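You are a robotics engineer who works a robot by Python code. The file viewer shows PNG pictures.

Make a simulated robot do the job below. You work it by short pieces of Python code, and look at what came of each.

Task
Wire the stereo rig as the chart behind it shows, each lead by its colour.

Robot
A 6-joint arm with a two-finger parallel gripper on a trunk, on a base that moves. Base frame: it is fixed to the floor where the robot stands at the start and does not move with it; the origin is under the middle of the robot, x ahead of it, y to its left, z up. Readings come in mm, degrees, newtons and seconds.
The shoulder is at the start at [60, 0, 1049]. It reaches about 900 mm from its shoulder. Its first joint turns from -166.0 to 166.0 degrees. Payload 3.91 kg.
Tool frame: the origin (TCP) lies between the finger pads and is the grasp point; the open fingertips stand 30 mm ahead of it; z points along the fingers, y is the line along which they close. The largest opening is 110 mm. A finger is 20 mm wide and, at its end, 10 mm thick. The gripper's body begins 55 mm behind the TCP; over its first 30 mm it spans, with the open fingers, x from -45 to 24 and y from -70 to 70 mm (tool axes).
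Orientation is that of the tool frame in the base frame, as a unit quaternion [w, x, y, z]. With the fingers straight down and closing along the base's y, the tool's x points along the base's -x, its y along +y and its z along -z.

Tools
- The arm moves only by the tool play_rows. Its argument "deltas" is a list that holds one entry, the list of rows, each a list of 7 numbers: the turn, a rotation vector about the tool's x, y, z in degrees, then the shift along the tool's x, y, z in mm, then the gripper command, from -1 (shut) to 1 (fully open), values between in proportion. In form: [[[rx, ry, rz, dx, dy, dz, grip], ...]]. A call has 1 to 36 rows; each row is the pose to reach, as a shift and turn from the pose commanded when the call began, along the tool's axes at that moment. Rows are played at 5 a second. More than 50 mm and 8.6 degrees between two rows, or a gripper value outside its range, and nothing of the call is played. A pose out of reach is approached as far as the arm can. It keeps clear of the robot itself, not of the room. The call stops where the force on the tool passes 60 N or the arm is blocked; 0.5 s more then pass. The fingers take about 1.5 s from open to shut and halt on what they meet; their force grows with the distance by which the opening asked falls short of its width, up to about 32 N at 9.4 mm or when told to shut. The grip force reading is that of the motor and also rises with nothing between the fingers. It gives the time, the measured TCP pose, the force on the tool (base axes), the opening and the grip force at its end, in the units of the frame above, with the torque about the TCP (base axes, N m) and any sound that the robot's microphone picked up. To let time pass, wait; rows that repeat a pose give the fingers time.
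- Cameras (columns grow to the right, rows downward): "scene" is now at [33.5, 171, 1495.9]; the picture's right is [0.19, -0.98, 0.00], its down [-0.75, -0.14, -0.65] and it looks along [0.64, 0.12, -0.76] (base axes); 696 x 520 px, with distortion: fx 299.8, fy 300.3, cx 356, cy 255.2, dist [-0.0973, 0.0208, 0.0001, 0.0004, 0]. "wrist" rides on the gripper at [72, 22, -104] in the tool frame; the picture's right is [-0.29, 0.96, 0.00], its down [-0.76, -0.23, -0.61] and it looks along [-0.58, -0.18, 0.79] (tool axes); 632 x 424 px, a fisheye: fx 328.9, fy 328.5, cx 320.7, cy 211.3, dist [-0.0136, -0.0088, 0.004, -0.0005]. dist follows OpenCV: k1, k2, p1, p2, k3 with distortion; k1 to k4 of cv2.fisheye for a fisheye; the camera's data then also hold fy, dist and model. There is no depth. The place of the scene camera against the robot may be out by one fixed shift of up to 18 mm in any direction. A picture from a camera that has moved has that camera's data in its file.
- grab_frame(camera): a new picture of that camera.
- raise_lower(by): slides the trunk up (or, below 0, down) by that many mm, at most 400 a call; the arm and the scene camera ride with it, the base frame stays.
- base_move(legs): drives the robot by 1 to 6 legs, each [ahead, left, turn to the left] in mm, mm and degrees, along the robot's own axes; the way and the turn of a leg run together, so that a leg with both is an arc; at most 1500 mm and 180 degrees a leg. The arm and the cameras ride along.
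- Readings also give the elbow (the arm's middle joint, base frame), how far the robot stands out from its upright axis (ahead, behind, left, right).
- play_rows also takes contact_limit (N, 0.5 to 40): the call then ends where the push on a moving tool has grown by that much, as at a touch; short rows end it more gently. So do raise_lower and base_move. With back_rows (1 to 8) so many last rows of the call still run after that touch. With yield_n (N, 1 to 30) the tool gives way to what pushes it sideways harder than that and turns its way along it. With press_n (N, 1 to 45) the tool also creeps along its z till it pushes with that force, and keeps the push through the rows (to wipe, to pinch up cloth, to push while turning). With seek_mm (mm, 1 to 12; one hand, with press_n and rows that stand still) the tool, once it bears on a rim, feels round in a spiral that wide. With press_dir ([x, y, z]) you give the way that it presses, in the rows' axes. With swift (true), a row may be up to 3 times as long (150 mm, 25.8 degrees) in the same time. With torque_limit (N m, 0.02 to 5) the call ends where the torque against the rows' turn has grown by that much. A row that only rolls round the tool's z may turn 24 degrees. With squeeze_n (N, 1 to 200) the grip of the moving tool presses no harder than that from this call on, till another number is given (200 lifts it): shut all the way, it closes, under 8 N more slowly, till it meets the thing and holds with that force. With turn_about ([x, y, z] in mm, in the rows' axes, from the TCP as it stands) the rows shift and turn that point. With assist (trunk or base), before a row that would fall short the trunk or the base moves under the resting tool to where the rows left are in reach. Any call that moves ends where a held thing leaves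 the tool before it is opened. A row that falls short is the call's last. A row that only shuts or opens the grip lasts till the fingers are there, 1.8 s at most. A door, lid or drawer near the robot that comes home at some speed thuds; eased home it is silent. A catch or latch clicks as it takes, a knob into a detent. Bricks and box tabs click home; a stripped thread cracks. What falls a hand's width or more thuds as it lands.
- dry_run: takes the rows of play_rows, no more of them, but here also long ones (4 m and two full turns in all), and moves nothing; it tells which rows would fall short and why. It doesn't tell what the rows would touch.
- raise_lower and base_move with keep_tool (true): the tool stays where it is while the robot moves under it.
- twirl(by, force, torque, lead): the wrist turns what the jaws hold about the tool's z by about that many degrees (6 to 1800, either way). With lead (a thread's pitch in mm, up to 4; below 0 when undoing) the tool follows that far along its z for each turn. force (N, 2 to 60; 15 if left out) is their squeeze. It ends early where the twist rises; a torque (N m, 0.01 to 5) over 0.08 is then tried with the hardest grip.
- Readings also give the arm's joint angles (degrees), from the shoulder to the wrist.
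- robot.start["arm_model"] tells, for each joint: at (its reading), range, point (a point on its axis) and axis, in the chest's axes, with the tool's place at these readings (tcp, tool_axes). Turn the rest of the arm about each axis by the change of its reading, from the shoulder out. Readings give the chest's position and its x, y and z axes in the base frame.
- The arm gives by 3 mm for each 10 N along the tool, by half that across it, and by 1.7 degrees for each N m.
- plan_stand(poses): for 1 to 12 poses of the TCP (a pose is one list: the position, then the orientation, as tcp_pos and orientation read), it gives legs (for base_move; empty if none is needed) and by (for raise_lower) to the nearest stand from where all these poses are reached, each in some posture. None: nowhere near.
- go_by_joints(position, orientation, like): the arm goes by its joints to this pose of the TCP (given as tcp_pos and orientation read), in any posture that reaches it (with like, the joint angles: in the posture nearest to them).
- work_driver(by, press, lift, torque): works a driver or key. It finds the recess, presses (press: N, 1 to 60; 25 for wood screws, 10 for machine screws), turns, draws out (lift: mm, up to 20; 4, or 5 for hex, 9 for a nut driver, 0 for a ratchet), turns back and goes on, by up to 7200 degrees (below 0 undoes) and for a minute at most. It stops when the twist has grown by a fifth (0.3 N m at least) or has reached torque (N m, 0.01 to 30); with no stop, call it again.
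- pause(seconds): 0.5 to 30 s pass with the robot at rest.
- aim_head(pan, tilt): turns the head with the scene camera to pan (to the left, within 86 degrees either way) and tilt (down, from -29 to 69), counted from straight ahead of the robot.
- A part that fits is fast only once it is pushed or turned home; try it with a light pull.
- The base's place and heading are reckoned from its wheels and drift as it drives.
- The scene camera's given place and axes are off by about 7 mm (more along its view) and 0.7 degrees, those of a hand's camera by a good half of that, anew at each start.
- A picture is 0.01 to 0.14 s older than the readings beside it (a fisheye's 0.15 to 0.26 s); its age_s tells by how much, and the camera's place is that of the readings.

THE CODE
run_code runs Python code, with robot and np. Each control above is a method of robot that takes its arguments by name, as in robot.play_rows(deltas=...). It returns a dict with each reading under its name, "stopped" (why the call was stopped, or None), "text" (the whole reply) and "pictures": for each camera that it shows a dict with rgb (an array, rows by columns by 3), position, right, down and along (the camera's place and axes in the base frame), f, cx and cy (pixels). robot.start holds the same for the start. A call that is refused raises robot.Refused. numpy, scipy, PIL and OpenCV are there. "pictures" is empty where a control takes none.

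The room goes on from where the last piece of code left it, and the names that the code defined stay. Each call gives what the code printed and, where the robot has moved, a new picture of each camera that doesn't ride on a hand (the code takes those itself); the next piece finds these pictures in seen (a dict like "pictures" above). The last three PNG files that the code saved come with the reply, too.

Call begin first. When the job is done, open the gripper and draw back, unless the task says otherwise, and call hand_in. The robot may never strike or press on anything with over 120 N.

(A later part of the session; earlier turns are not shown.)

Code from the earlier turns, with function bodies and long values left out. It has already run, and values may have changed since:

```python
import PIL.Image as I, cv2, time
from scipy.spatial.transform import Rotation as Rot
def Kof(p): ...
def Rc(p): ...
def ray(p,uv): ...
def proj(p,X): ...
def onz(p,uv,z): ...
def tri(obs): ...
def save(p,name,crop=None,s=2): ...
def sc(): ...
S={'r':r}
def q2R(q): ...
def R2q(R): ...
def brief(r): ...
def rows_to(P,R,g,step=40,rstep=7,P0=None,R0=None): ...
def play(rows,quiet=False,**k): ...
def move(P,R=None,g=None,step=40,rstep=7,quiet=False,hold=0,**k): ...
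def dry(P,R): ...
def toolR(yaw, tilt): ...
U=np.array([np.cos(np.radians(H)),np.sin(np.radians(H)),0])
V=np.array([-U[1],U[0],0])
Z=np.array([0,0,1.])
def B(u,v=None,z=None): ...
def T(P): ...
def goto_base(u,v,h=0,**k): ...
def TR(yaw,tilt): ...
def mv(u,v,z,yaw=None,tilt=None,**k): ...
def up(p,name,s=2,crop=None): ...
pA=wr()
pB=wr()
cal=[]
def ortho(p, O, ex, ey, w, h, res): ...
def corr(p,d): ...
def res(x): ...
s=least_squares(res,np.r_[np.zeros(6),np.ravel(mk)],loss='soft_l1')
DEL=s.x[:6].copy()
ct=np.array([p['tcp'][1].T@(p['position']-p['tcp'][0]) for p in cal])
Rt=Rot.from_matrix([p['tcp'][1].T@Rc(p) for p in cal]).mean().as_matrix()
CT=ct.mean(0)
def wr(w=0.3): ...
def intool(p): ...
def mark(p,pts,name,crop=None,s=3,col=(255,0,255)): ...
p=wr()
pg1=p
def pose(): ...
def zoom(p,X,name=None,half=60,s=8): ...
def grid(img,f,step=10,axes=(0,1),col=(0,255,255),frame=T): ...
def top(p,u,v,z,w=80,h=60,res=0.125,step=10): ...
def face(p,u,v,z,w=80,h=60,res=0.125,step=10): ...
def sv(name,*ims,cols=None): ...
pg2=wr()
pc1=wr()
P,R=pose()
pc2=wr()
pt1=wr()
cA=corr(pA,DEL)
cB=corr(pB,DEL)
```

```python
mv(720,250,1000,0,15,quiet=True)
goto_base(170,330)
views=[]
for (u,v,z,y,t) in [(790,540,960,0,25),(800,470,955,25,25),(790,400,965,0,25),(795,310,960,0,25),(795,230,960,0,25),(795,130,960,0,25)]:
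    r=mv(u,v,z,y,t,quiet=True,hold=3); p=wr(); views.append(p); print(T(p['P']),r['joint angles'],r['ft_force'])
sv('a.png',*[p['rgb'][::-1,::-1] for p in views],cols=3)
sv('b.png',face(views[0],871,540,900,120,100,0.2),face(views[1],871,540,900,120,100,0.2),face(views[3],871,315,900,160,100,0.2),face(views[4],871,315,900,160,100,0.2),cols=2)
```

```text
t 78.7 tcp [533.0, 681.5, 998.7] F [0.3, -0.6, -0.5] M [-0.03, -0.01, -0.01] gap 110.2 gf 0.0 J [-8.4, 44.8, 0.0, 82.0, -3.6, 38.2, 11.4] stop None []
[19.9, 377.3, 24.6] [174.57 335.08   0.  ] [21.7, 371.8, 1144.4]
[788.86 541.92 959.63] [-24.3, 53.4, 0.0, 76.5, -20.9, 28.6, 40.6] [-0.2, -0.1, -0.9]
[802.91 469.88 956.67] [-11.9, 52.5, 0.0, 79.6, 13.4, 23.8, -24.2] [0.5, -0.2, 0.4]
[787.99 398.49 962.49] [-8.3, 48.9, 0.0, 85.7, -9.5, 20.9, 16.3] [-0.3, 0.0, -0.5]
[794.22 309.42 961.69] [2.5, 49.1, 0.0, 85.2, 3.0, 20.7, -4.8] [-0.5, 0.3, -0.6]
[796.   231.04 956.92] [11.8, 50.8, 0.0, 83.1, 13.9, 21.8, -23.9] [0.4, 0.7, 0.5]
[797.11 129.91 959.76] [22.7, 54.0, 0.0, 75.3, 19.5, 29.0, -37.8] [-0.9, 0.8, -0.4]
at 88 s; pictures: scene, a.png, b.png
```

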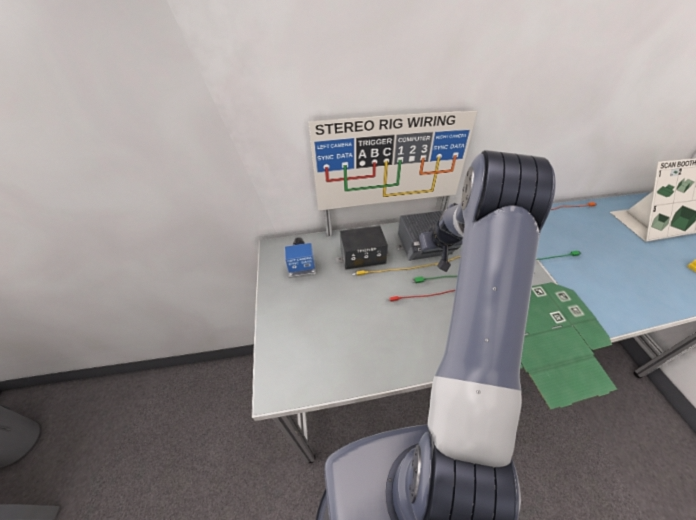

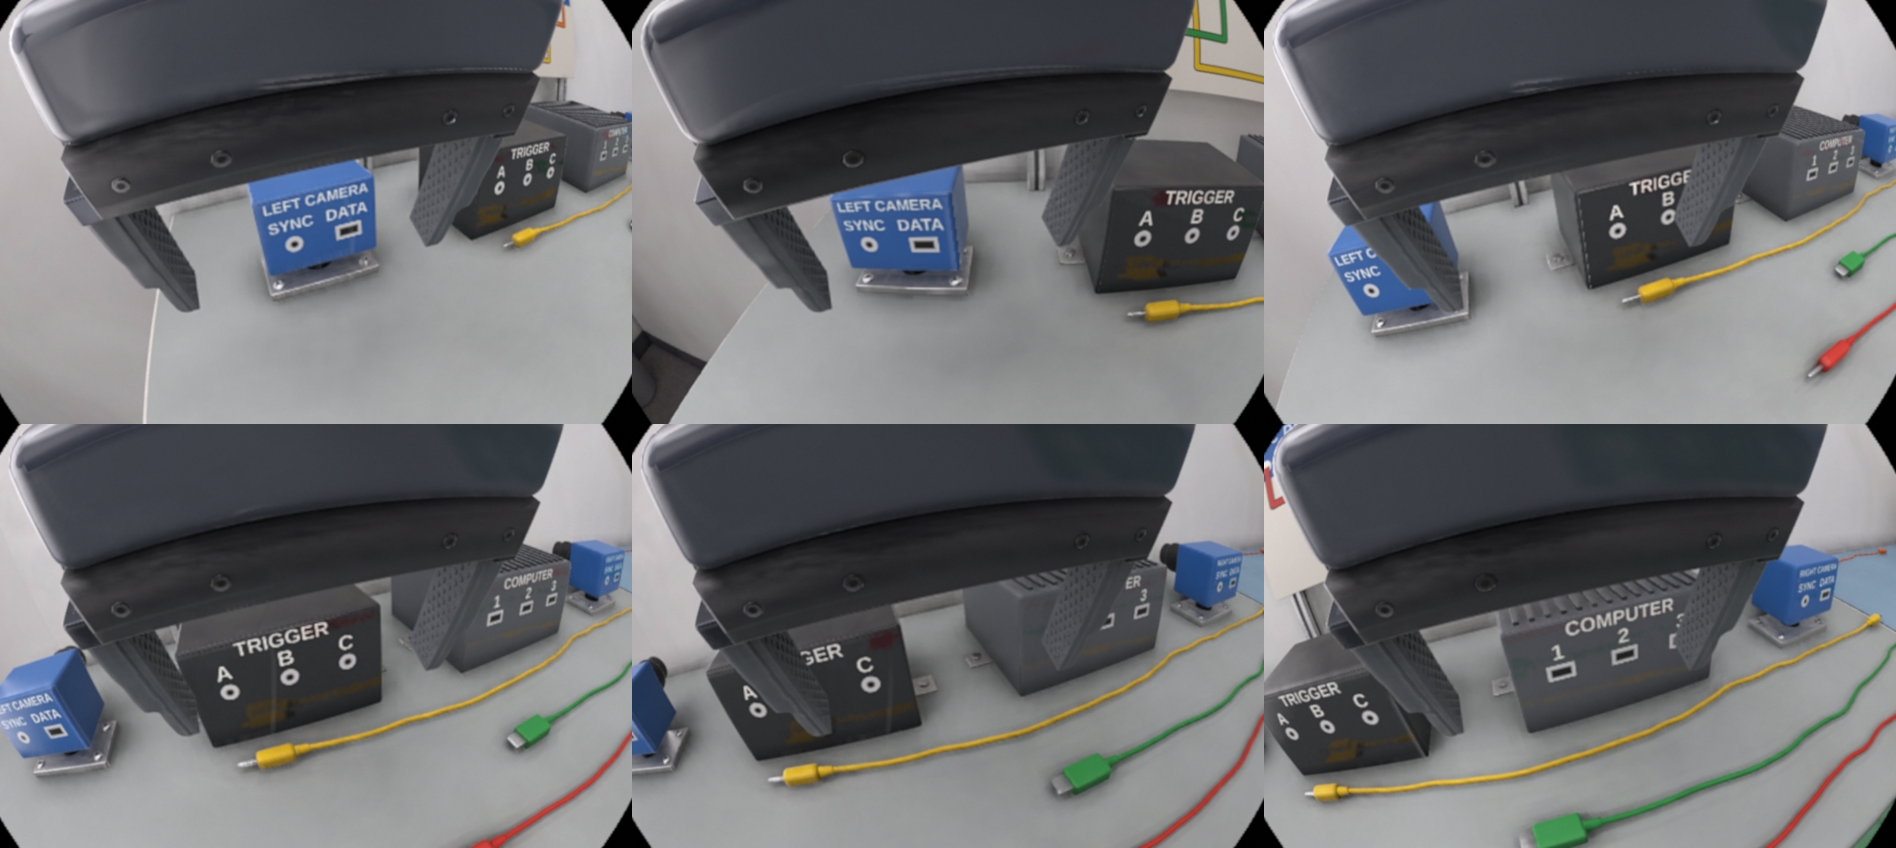

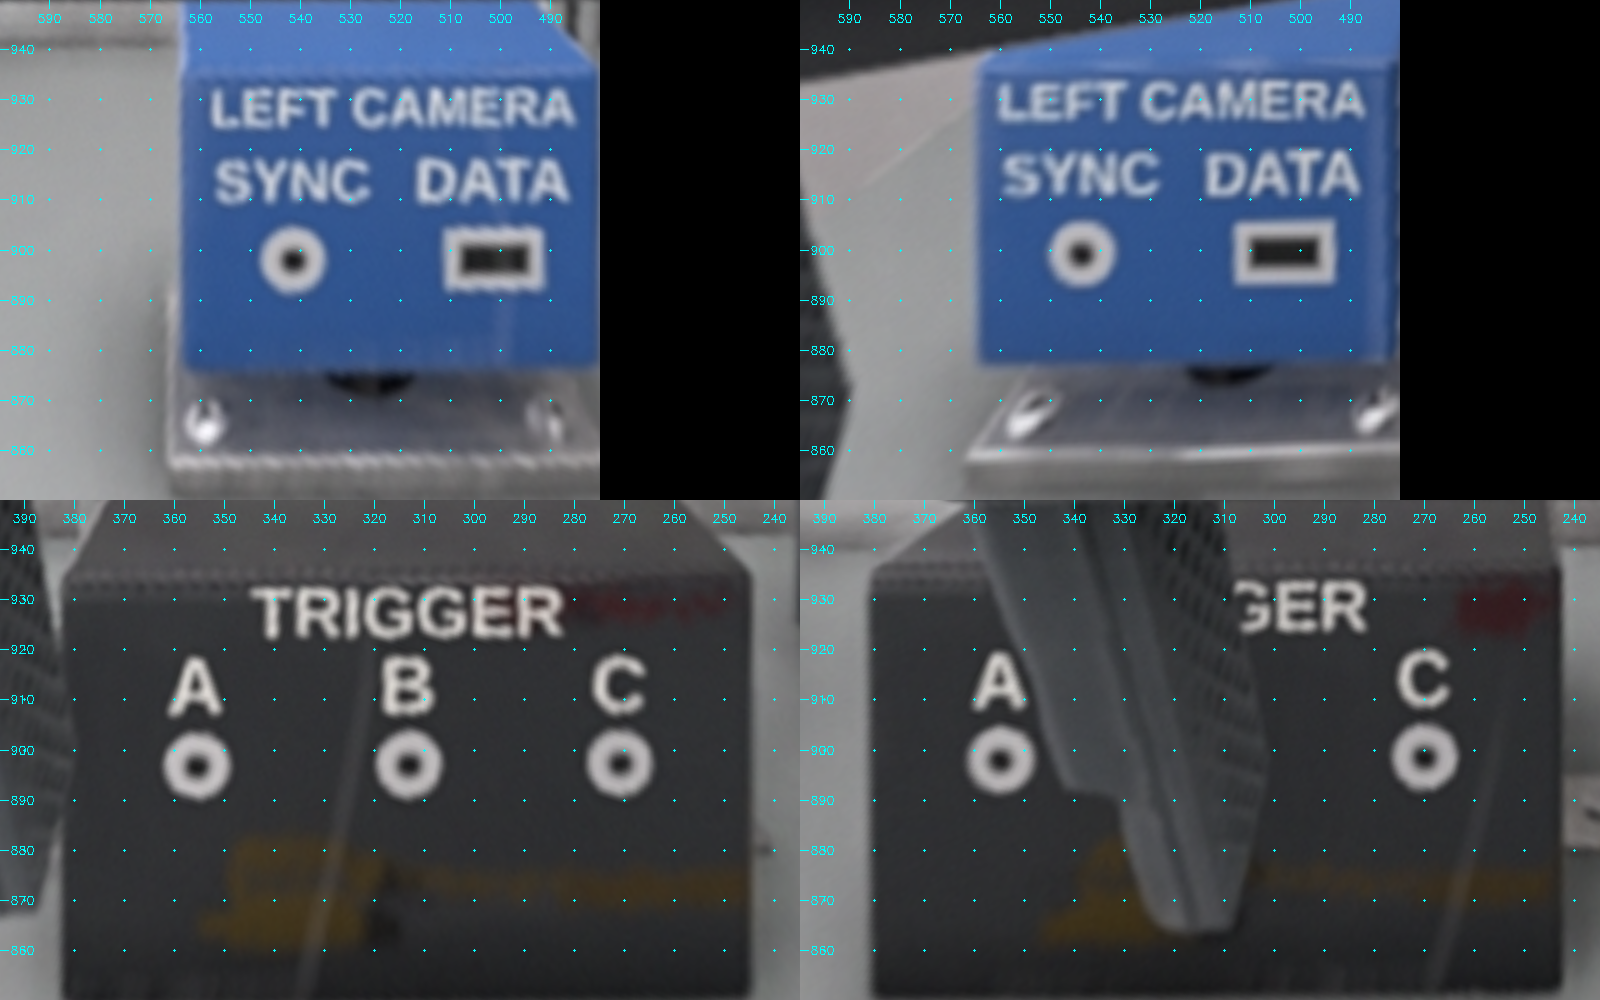

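```python
def find_sock(p,X,kind,dbg=False):
    # X in table frame; returns pixel of the rim's centre or None
    uv0=proj(p,B(X))
    if not(12<uv0[0]<620 and 12<uv0[1]<412): return None
    res=0.1
    img,f=ortho(p,B(X),-V,-Z,34,26,res)
    g=cv2.GaussianBlur(img[...,0].astype(np.float32),(0,0),2)
    hi=np.percentile(g,93); lo=np.percentile(g,30)
    if hi-lo<40: return None
    m=(g>(hi+lo)/2).astype(np.uint8)
    cs,_=cv2.findContours(m,cv2.RETR_EXTERNAL,cv2.CHAIN_APPROX_NONE)
    for c in cs:
        a=cv2.contourArea(c)*res*res; x,y,w,h=cv2.boundingRect(c); w*=res;h*=res
        ok=(115<a<160 and 11.5<w<15 and 11.5<h<15) if kind=='j' else (205<a<280 and 18<w<22.5 and 11<h<14.5)
        if dbg: print(a,w,h)
        if ok:
            M=cv2.moments(c); return proj(p,f(M['m10']/M['m00'],M['m01']/M['m00']))
KIND=dict(LS='j',LD='u',A='j',B='j',C='j',c1='u',c2='u',c3='u',RS='j',RD='u')
SK=dict(LS=[869,542,899],LD=[869,502,899],A=[869,355,899],B=[869,313,899],C=[869,271,899],c1=[871,129,899],c2=[871,85,899],c3=[871,41,899],RS=[871,-105,899],RD=[871,-145,899])
def survey(views,names):
    for n in names:
        o=[(p,find_sock(p,SK[n],KIND[n])) for p in views]; idx=[i for i,x in enumerate(o) if x[1] is not None]; o=[o[i] for i in idx]
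        if len(o)>=2:
            X,e=tri(o); SK[n]=T(X); print(n,T(X),idx,[tuple(map(float,x)) for x in e])
        else: print(n,'few',idx)
survey(views,SK.keys()); print(); survey(views,SK.keys())
```

```text
LS [866.63 541.65 900.58] [0, 1, 2, 3] [(-0.4, -0.4), (0.2, -2.1), (0.5, 0.3), (0.1, 1.8)]
LD [867.35 502.22 900.42] [0, 1, 3] [(-0.2, -0.3), (0.3, -2.0), (0.4, 2.0)]
A [870.14 354.64 899.34] [0, 1, 2, 3, 4, 5] [(-0.2, -0.4), (-0.4, -3.0), (0.9, -0.3), (-0.4, 2.4), (0.8, 0.7), (-0.0, 0.5)]
B [870.56 312.84 899.47] [0, 1, 2, 3, 5] [(-0.2, -0.3), (-0.4, -2.8), (0.9, -0.1), (-0.1, 2.5), (0.3, 0.7)]
C [871.44 270.68 899.  ] [0, 1, 3, 4, 5] [(-0.0, -0.4), (-0.1, -2.9), (-0.1, 2.3), (1.1, 0.6), (-0.1, 0.6)]
c1 [872.56 128.   898.52] [2, 3, 5] [(0.2, -0.9), (-0.3, 1.2), (0.2, -0.2)]
c2 [873.41  81.3  898.27] [2, 3, 5] [(0.1, -0.9), (-0.3, 1.2), (0.2, -0.2)]
c3 [875.14  33.06 897.49] [2, 3, 4] [(0.0, -0.8), (-0.3, 1.2), (0.3, -0.2)]
RS few [5]
RD few [4]

LS [866.65 541.65 900.56] [0, 1, 2, 3] [(-0.4, -0.4), (0.2, -2.1), (0.5, 0.3), (0.1, 1.8)]
LD [867.36 502.22 900.41] [0, 1, 3] [(-0.2, -0.3), (0.3, -2.0), (0.4, 2.0)]
A [870.14 354.64 899.34] [0, 1, 2, 3, 4, 5] [(-0.2, -0.4), (-0.4, -3.0), (0.9, -0.3), (-0.4, 2.4), (0.8, 0.7), (-0.0, 0.5)]
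B [870.56 312.84 899.47] [0, 1, 2, 3, 5] [(-0.2, -0.3), (-0.4, -2.8), (0.9, -0.1), (-0.1, 2.5), (0.3, 0.7)]
C [871.44 270.68 899.  ] [0, 1, 3, 4, 5] [(-0.0, -0.4), (-0.1, -2.9), (-0.1, 2.3), (1.1, 0.6), (-0.1, 0.6)]
c1 [872.55 128.   898.52] [2, 3, 5] [(0.2, -0.9), (-0.3, 1.2), (0.2, -0.2)]
c2 [873.41  81.31 898.27] [2, 3, 5] [(0.1, -0.9), (-0.3, 1.2), (0.2, -0.2)]
c3 [878.44  28.43 894.68] [3, 4] [(0.1, 0.6), (-0.1, -0.7)]
RS few [5]
RD few [4]
at 88 s; pictures: none, as the robot has not moved
```

```python
def meas():
    p=wr(0); r=S['r']
    P=(p['P']+np.array(r['tcp_pos']))/2
    R=Rot.from_matrix([p['R'],q2R(r['orientation'])]).mean().as_matrix()
    return P,R
def sync(): S['cP'],S['cR']=meas()
def pose(): return S['cP'],S['cR']
def play(rows,quiet=False,blend=0.25,**k):
    rows=[[float(x) for x in row] for row in rows]
    r=robot.play_rows(deltas=[rows],**k); S['r']=r; S['g']=rows[-1][6]
    if r['stopped'] or 'press_n' in k or 'yield_n' in k: sync()
    else:
        P,R=pose(); P=P+R@np.array(rows[-1][3:6]); R=R@Rot.from_rotvec(rows[-1][:3],degrees=True).as_matrix()
        mP,mR=meas(); S['err']=T(mP-P); dr=Rot.from_matrix(mR@R.T).as_rotvec(degrees=True); S['rerr']=T(dr)
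        if np.linalg.norm(r['ft_force'])<2.5:
            if np.linalg.norm(mP-P)>6: print('POSE OFF',S['err'],S['rerr']); blend=1
            P=P+blend*(mP-P); R=Rot.from_rotvec(blend*dr,degrees=True).as_matrix()@R
        S['cP'],S['cR']=P,R
    if not quiet or r['stopped']: brief(r)
    return r
def brief(r):
    ex=[l for l in r['text'].split('\n') if not any(l.startswith(k) for k in ['clock','tcp_pos','orientation','ft_force','moment','finger_gap','grasp_force','joint angles','elbow','trunk travel','robot x','stands out','chest','head pan','joints allow','mean force'])]
    F=r.get('mean force',r['ft_force'])
    print('t',r['clock'],'tcpT',np.round(T(r['tcp_pos']),1),'F_T',np.round(T(F),1),'M',T(r['moment']),'gap',r['finger_gap'],'gf',r['grasp_force'],'J',np.round(r['joint angles']).astype(int),'stop',r['stopped'],ex)
def gap(mm): return mm/55.-1
def grip(g,n=2,**k): return play([[0,0,0,0,0,0,g]]*n,blend=0,**k)
_gb=goto_base
def goto_base(*a,**k): _gb(*a,**k); sync()
sync()
mv(740,230,960,40,15,quiet=True,g=gap(40)); print(S['err'],S['rerr'])
mv(720,255,910,90,15,hold=2); print(S['err'],S['rerr'])
pr1=wr()
mv(720,290,915,90,-10,hold=2); print(S['err'],S['rerr'])
pr2=wr()
sv('a.png',top(pr1,720,270,859),top(pr2,720,270,859)); up(pr1,'b.png')
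```

```text
[-1.15 -1.73 -0.84] [-0.12 -0.2   0.11]
t 92.0 tcpT [718.1 254.4 911.3] F_T [ 0.2 -0.1  0. ] M [0.01 0.03 0.02] gap 40.0 gf 0.0 J [  15   56    0   79   19   50 -118] stop None []
[-1.18  0.4   1.37] [-0.17 -0.07  0.15]
t 93.3 tcpT [718. 290. 915.] F_T [ 0.1 -0.3  0. ] M [-0.   -0.01 -0.01] gap 40.0 gf 0.1 J [  0  54   0  83 -14  44 -80] stop None []
[-2.26  0.79  0.03] [ 0.03 -0.17  0.14]
at 93 s; pictures: scene, a.png, b.png
```

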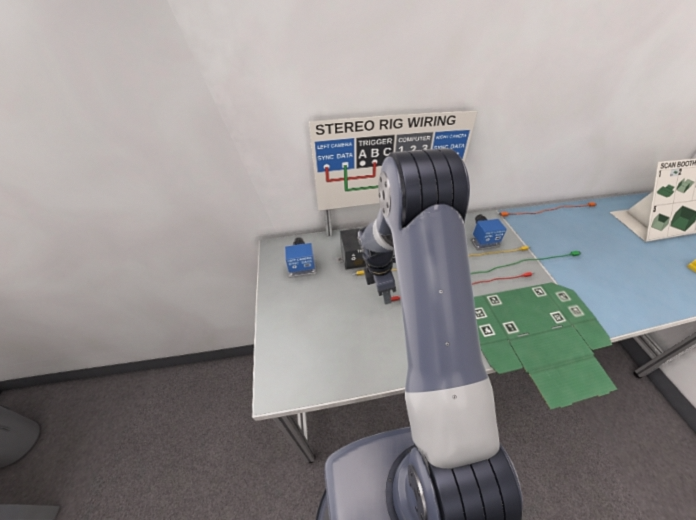

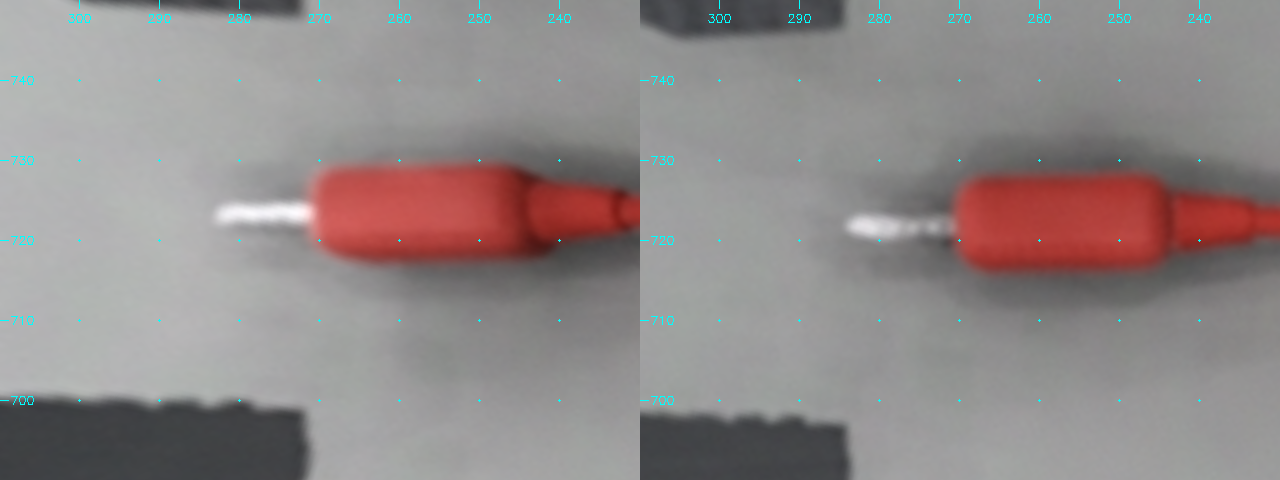

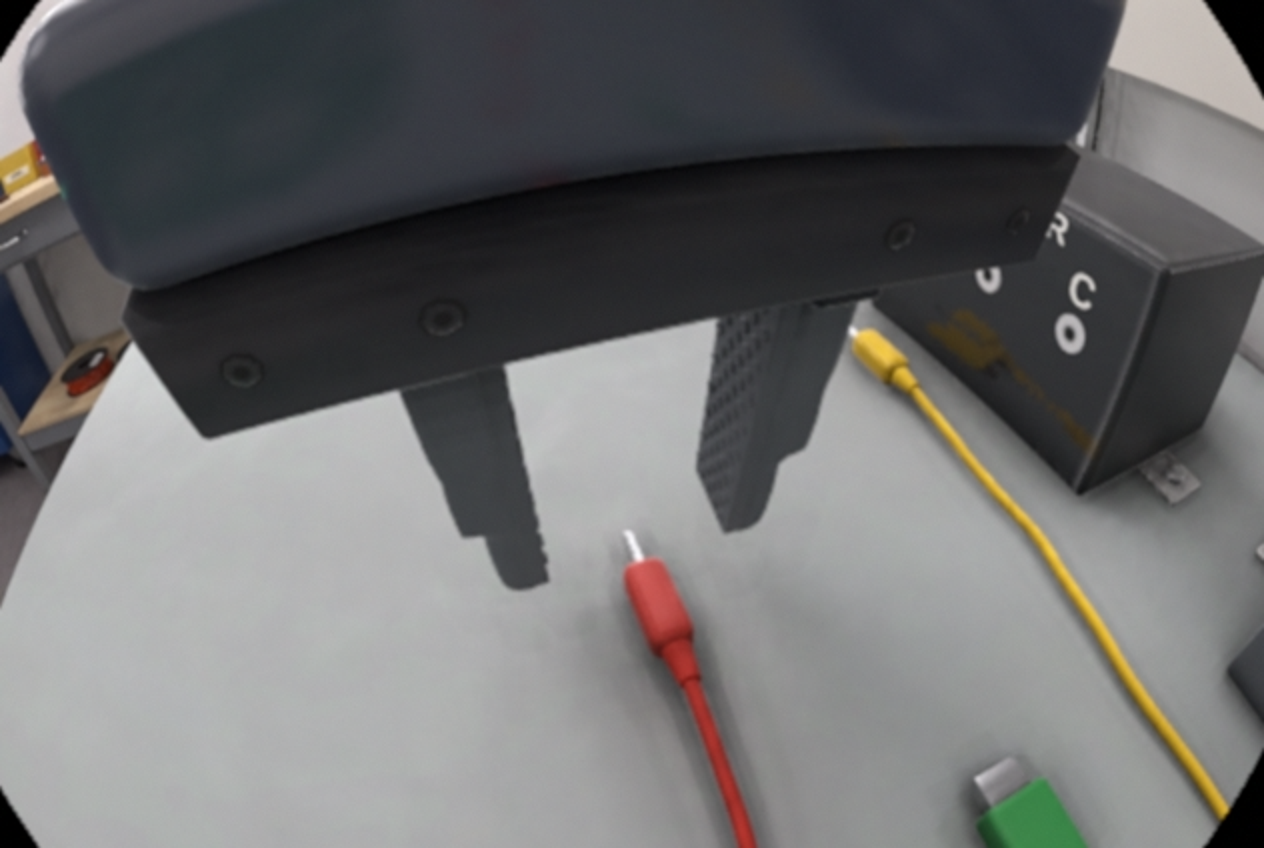

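```python
mv(722.8,248,895,90.5,15,g=gap(30),hold=1)
r=mv(722.8,248,880,step=1.5,contact_limit=2.5)
print(T(S['cP']))
p=wr(); print(T(p['P'])); up(p,'a.png')
```

```text
t 94.5 tcpT [720.4 247.5 895. ] F_T [-0.3  0.3 -0.4] M [0. 0. 0.] gap 29.7 gf 0.2 J [  16   59    0   78   20   49 -120] stop None []
t 97.4 tcpT [719.9 248.2 881.6] F_T [ 0.  -0.1  0. ] M [ 0.02 -0.02 -0.03] gap 29.7 gf 0.0 J [  16   60    0   78   20   48 -120] stop stopped in row 11: the force on the tool changed by as much as was asked; the commanded pose now lies on the row's line, as far along as the tool got ["stopped in row 11: the force on the tool changed by as much as was asked; the commanded pose now lies on the row's line, as far along as the tool got"]
[720.74 248.14 880.96]
[721.62 248.05 880.33]
at 97 s; pictures: scene, a.png
```

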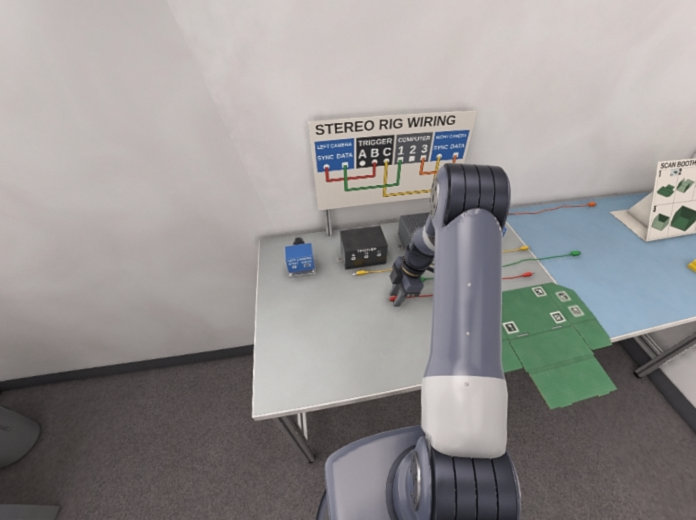

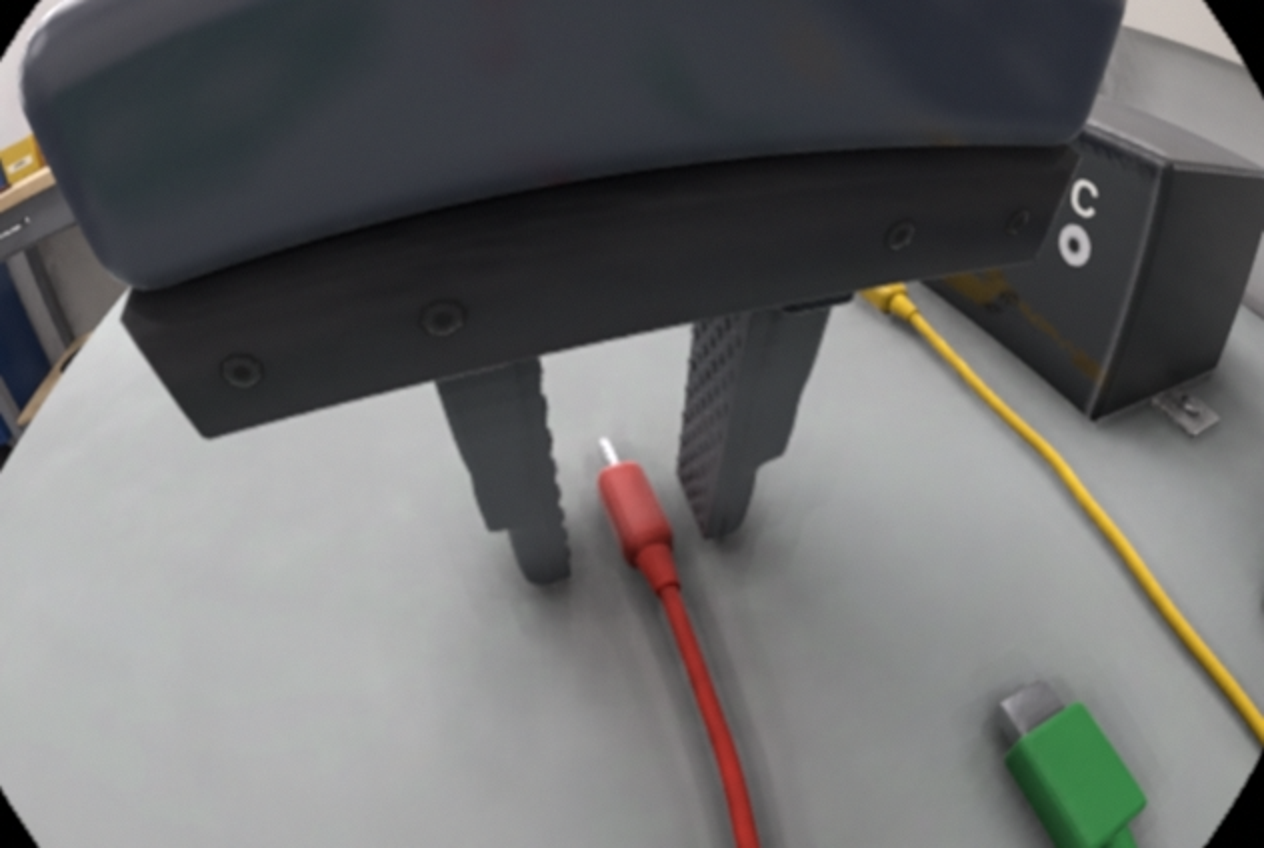

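```python
pr3=p
def raw(x,y,s=2): return ((632*s-1-x+0.5)/s-0.5,(424*s-1-y+0.5)/s-0.5)
X,e=tri([(pr1,proj(pr1,B(723.4,283.2,859))),(pr2,proj(pr2,B(721.7,284.3,859))),(pr3,raw(603,437))]); print(T(X),e)
def tview(p,z,tilt=15,w=60,h=80,res=0.1,c=15):
    # top view in tool-attached level frame: a = forward along plug, b = left, heights relative to TCP
    q=intool(p); Rl=toolR(0,tilt).T   # level axes in the tool frame
    img,f=ortho(q,Rl@np.array([c,0,z]),Rl@np.array([0,-1,0]),Rl@np.array([-1,0,0]),w,h,res)
    return grid(img,f,5,(1,0),frame=lambda X:Rl.T@X)
sv('a.png',tview(pr3,-25),tview(pr3,-31.57))
```

```text
[723.34 285.66 854.63] [array([ 0.8, -2.1]), array([-1.6,  0.9]), array([0.8, 1.4])]
at 97 s; pictures: a.png
```

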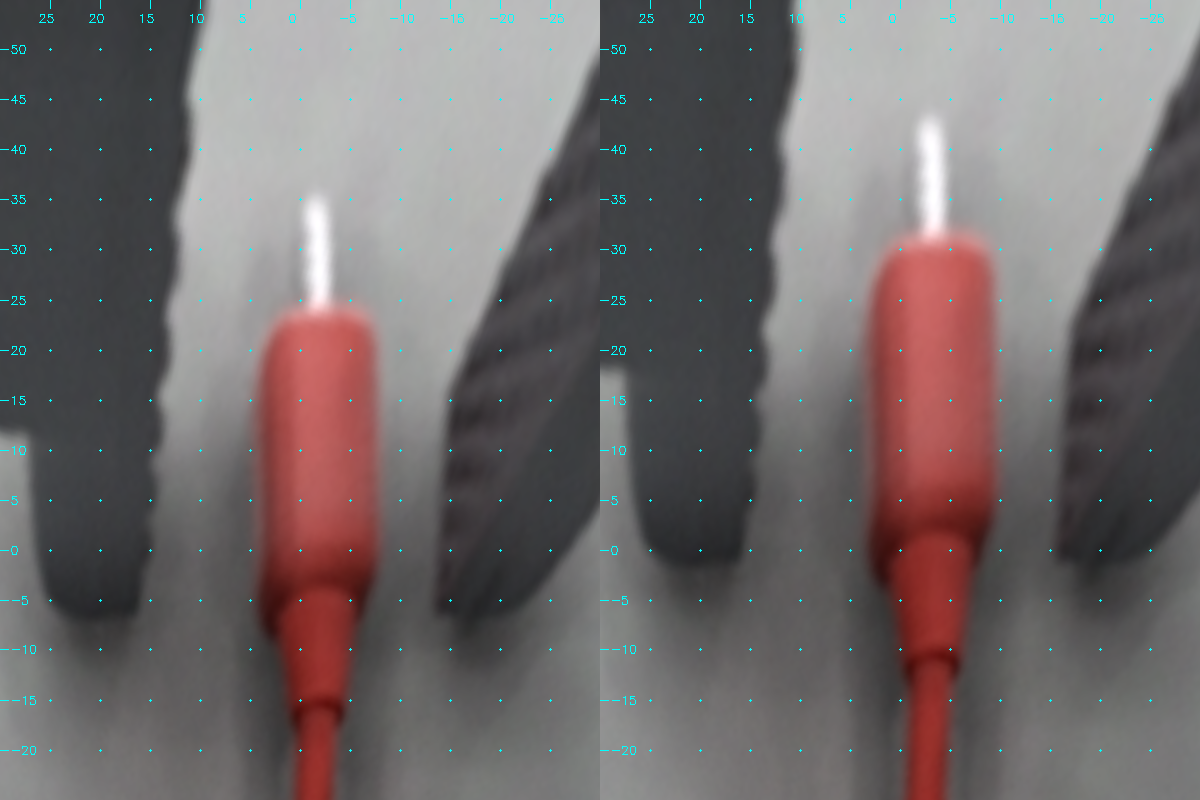

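```python
def rel(du,dv,dz,g=None,hold=1,**k):
    P,R=pose(); return move(P+B(du,dv,dz),R,g=g,hold=hold,**k)
rel(2,0,0.6,blend=0)
pr4=wr()
grip(-1,3)
pr5=wr()
rel(0,0,30,step=10)
pr6=wr()
sv('a.png',tview(pr4,-26.5),tview(pr5,-26.5),tview(pr6,-26.5)); up(pr6,'b.png')
```

```text
t 97.9 tcpT [722.9 247.4 881.9] F_T [ 0.   0.3 -0.1] M [-0.03 -0.01  0.01] gap 29.7 gf 0.0 J [  16   60    0   77   20   48 -120] stop None []
t 99.1 tcpT [722.3 247.6 882.4] F_T [0.  0.1 0.1] M [-0.   -0.03 -0.01] gap 10.6 gf 31.8 J [  16   61    0   77   20   48 -120] stop None []
t 100.2 tcpT [722.3 248.6 911.6] F_T [-0.3  0.7 -1.1] M [-0.02  0.03  0.03] gap 10.6 gf 32.0 J [  15   57    0   78   19   51 -119] stop None []
at 100 s; pictures: scene, a.png, b.png
```

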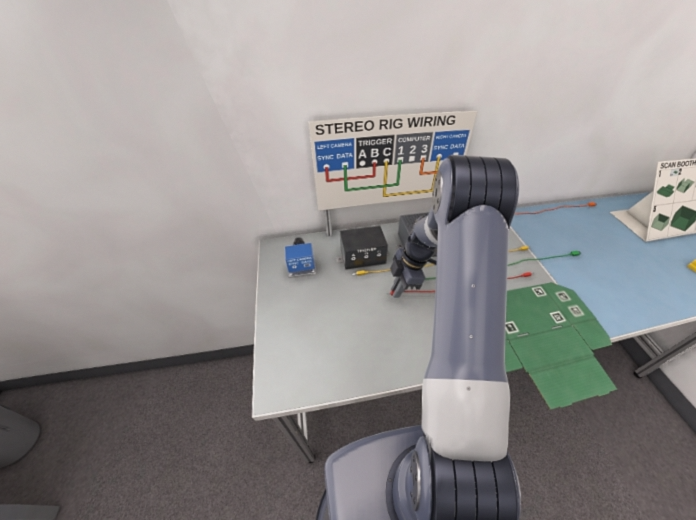

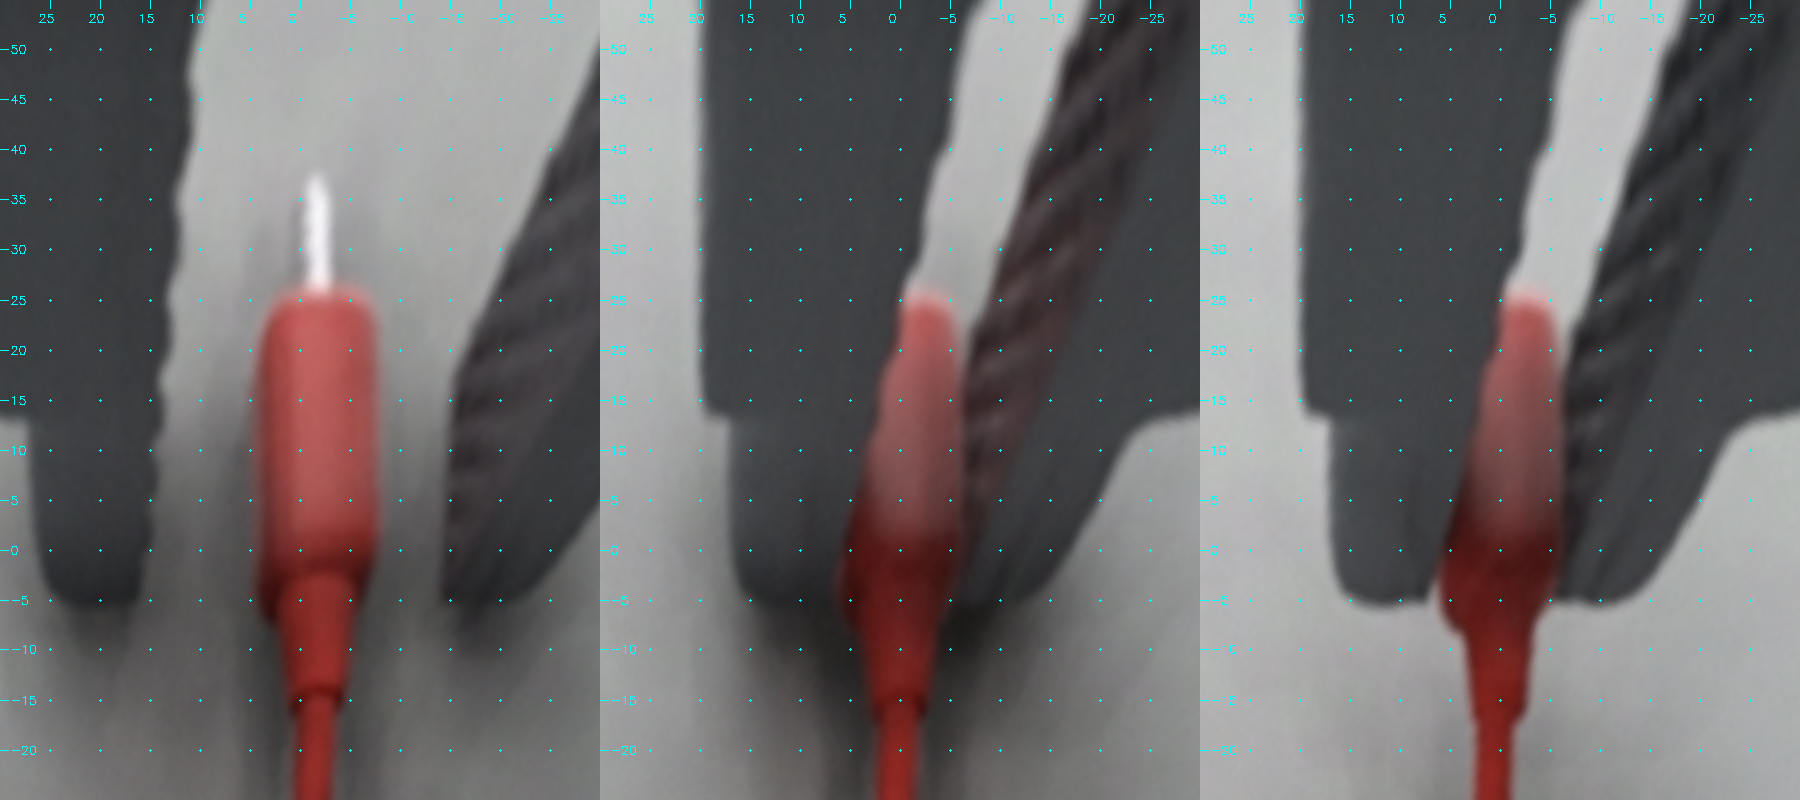

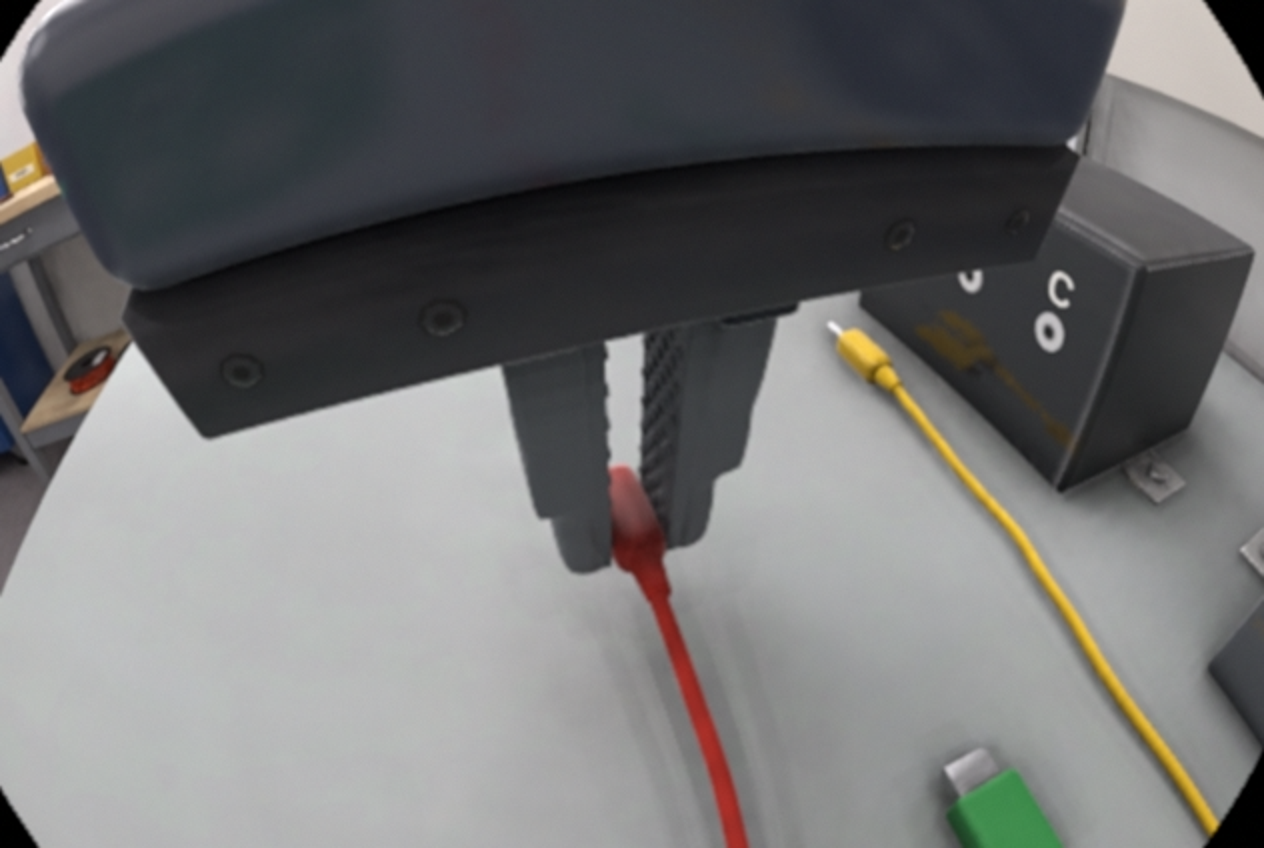

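```python
_wr=wr
def wr(w=1):
    if w: S['r']=robot.pause(seconds=0.5)
    return _wr(0)
def lev(tilt=15): return toolR(0,tilt).T
TIP=np.array([37.5,0,-26.5]); YAW=0.84; TILT=15
def tcp_for(sock,stand,yaw=None):
    # TCP (table frame) that puts the tip `stand` mm before the socket
    Ry=Rot.from_euler('z',YAW if yaw is None else yaw,degrees=True).as_matrix()
    return np.array(sock)-Ry@(TIP+[stand,0,0])
mv(722,560,915,90,15,step=20)
mv(760,555,926,YAW,15,step=15,rstep=5)
mv(*tcp_for(SK['LS'],25)+[0,10,0],YAW,15,step=15)
p=wr(); up(p,'a.png'); print(T(p['P']),T(S['cP']),p['age_s'])
sv('b.png',tview(p,-26.5),face(p,867,525,900))
```

```text
t 103.9 tcpT [723.  560.4 915.8] F_T [-0.6 -0.2 -0.7] M [ 0.04 -0.03 -0.04] gap 10.6 gf 31.8 J [-20  58   0  74  20  44 -84] stop None []
t 108.4 tcpT [760.4 553.4 926.9] F_T [0.3 0.9 0.4] M [-0.01 -0.04  0.  ] gap 10.6 gf 31.8 J [-25  57   0  74 -11  36  32] stop None []
t 109.5 tcpT [803.4 549.  929. ] F_T [0.5 0.1 0.9] M [0.01 0.02 0.  ] gap 10.6 gf 31.9 J [-23  61   0  64  -9  42  28] stop None []
[802.75 549.53 928.11] [803.9  550.36 927.42] 0.207
at 110 s; pictures: scene, a.png, b.png
```

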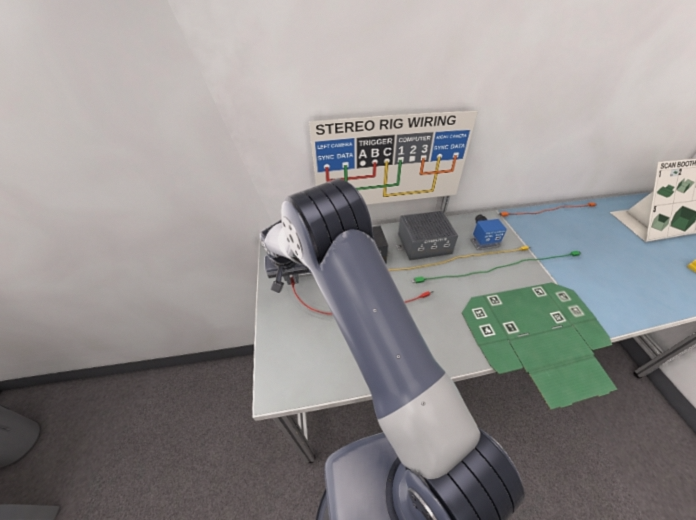

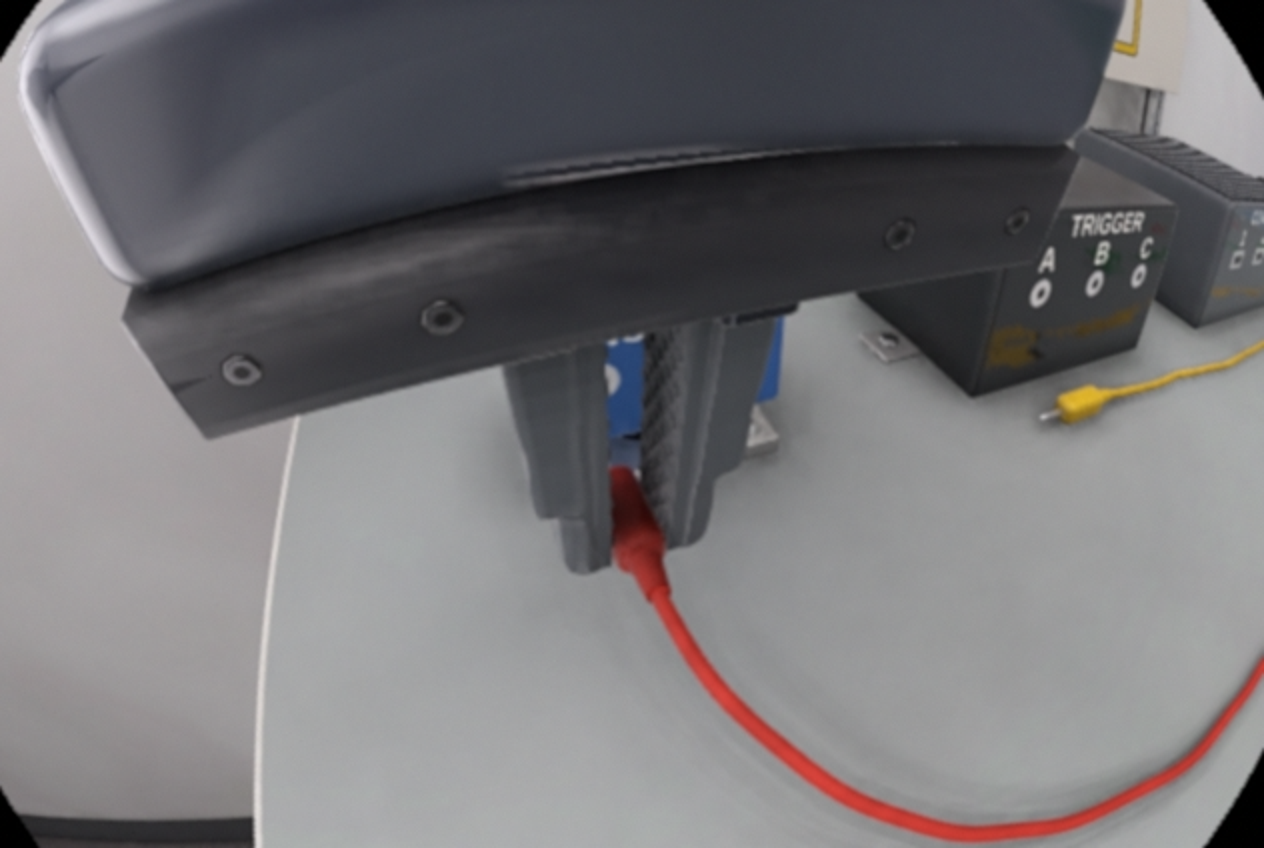

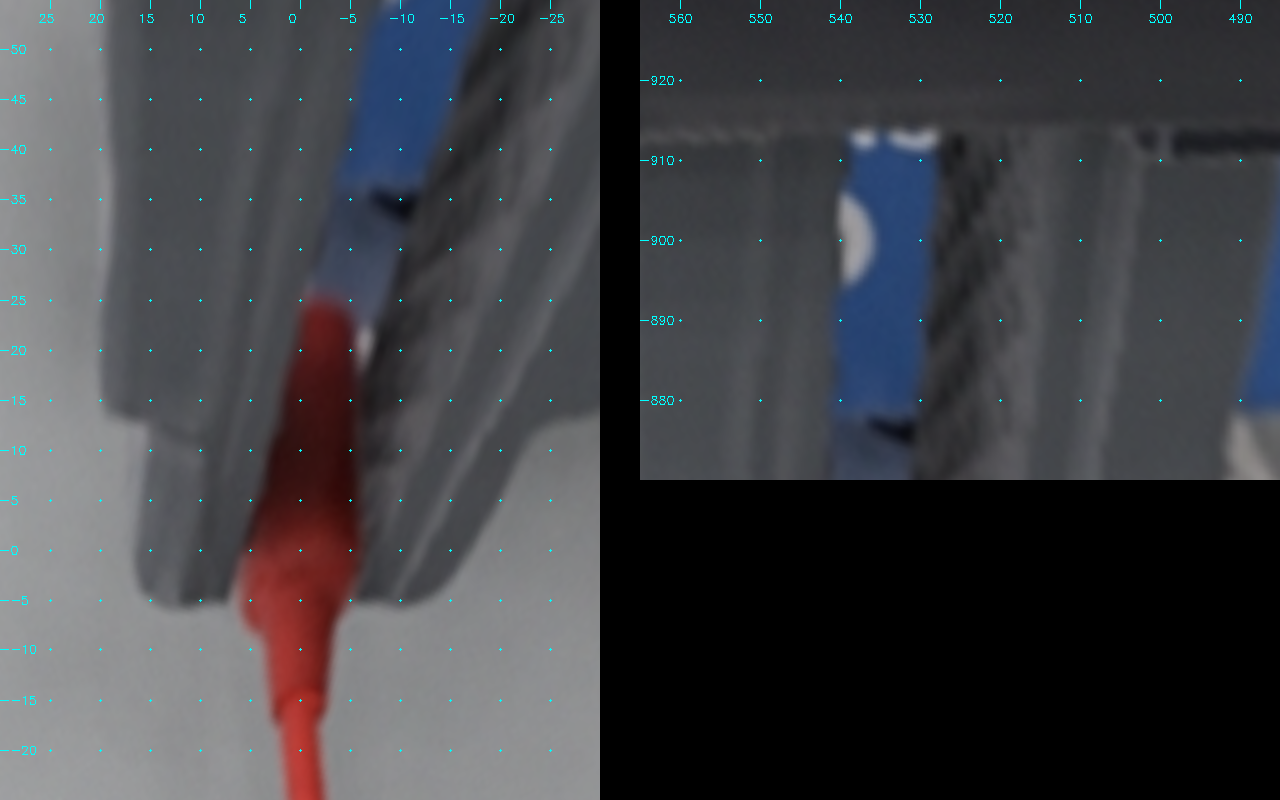

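```python
def fview(p,a,w=50,h=40,res=0.08,cb=-5,tilt=None):
    q=intool(p); Rl=lev(TILT if tilt is None else tilt)
    img,f=ortho(q,Rl@np.array([a,cb,TIP[2]]),Rl@np.array([0,-1,0]),Rl@np.array([0,0,-1]),w,h,res)
    return grid(img,f,5,(1,2),frame=lambda X:Rl.T@X-[0,0,TIP[2]])
def sock_in_tool(p,S_T): return lev(TILT).T@p['R'].T@(B(S_T)-p['P'])
mv(*tcp_for(SK['LS'],6)+[0,8,0],YAW,15,step=8,hold=1)
p=wr(); s_=sock_in_tool(p,SK['LS']); print(T(p['P']),T(S['cP']),s_-TIP)
sv('a.png',fview(p,s_[0]),face(p,867,535,900,50,40,0.08,5))
```

```text
t 110.9 tcpT [822.9 548.8 926.1] F_T [-0.3  0.5 -0.5] M [-0.01 -0.   -0.01] gap 10.6 gf 32.7 J [-22  64   0  59  -8  44  26] stop None []
[823.82 548.87 927.43] [823.23 548.95 926.98] [ 5.33 -7.83 -0.18]
at 111 s; pictures: scene, a.png
```

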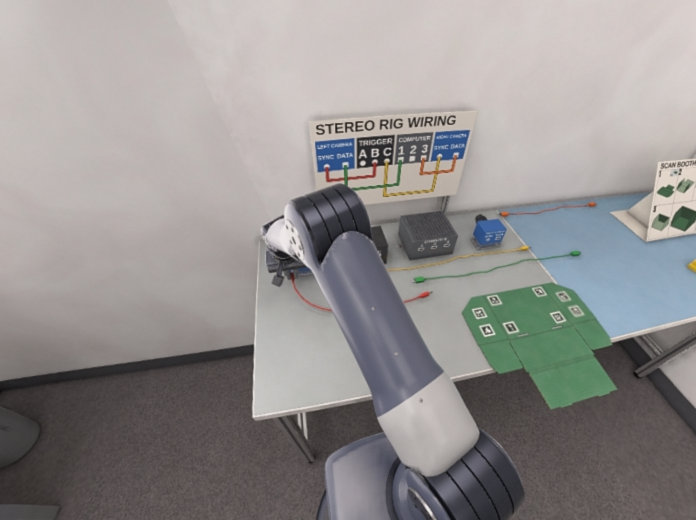

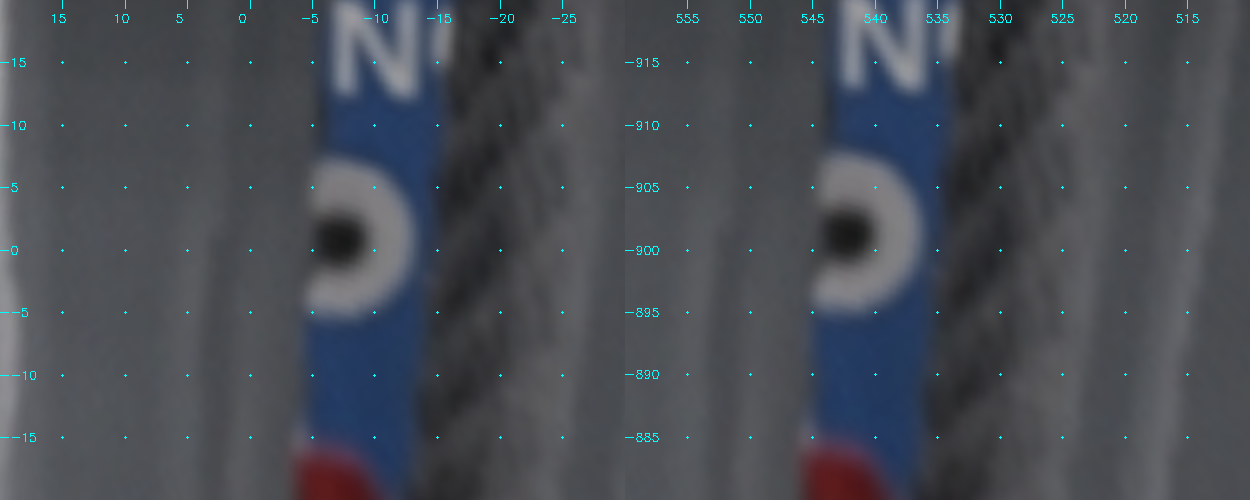

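```python
def lrel(a,b,h,g=None,step=40,hold=1,**k):
    # relative move in the tool's level frame
    d=lev(TILT)@np.array([a,b,h],float); n=int(max(1,np.ceil(np.linalg.norm(d)/step)))
    g=S['g'] if g is None else g
    rows=[[0,0,0,*(d*i/n),g] for i in range(1,n+1)]
    k.setdefault('blend',0)
    return play(rows+[rows[-1]]*hold,**k)
def state(sock=None,name='a.png',extra=()):
    p=wr(); r=S['r']; print('F',T(r['mean force']) if 'mean force' in r else r['text'][-200:],'M',T(r['moment']),'P',T(p['P']),T(r['tcp_pos']),'gap',r['finger_gap'])
    ims=[tview(p,TIP[2],TILT)]
    if sock is not None:
        s_=sock_in_tool(p,SK[sock]); print('socket - tip',s_-TIP); ims.append(fview(p,s_[0],h=64))
    sv(name,*ims,*extra); return p
lrel(0,-7.1,0.5)
p=state('LS','a.png')
r=lrel(14,0,0,step=1,hold=0,contact_limit=4)
p=state('LS','b.png')
```

```text
t 112.1 tcpT [823.  539.6 927.6] F_T [-0.1 -0.4  0. ] M [0.01 0.02 0.01] gap 10.6 gf 31.9 J [-21  63   0  60  -7  43  25] stop None []
F [ 0.11 -0.19 -0.39] M [ 0.01 -0.03  0.02] P [823.75 540.98 926.49] [822.96 539.83 927.7 ] gap 10.6
socket - tip [5.52 0.13 0.78]
t 116.1 tcpT [836.2 540.3 926.8] F_T [-0.1 -1.2 -0.9] M [-0.06 -0.03 -0.04] gap 10.5 gf 32.1 J [-21  65   0  56  -7  45  25] stop stopped in row 14: the force on the tool changed by as much as was asked; the commanded pose now lies on the row's line, as far along as the tool got ["stopped in row 14: the force on the tool changed by as much as was asked; the commanded pose now lies on the row's line, as far along as the tool got"]
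F [ 0.38 -2.15 -1.53] M [-0.08  0.09 -0.08] P [836.03 541.68 926.13] [836.06 540.35 927.  ] gap 10.5
socket - tip [-6.69 -0.3   1.17]
at 117 s; pictures: scene, a.png, b.png
```

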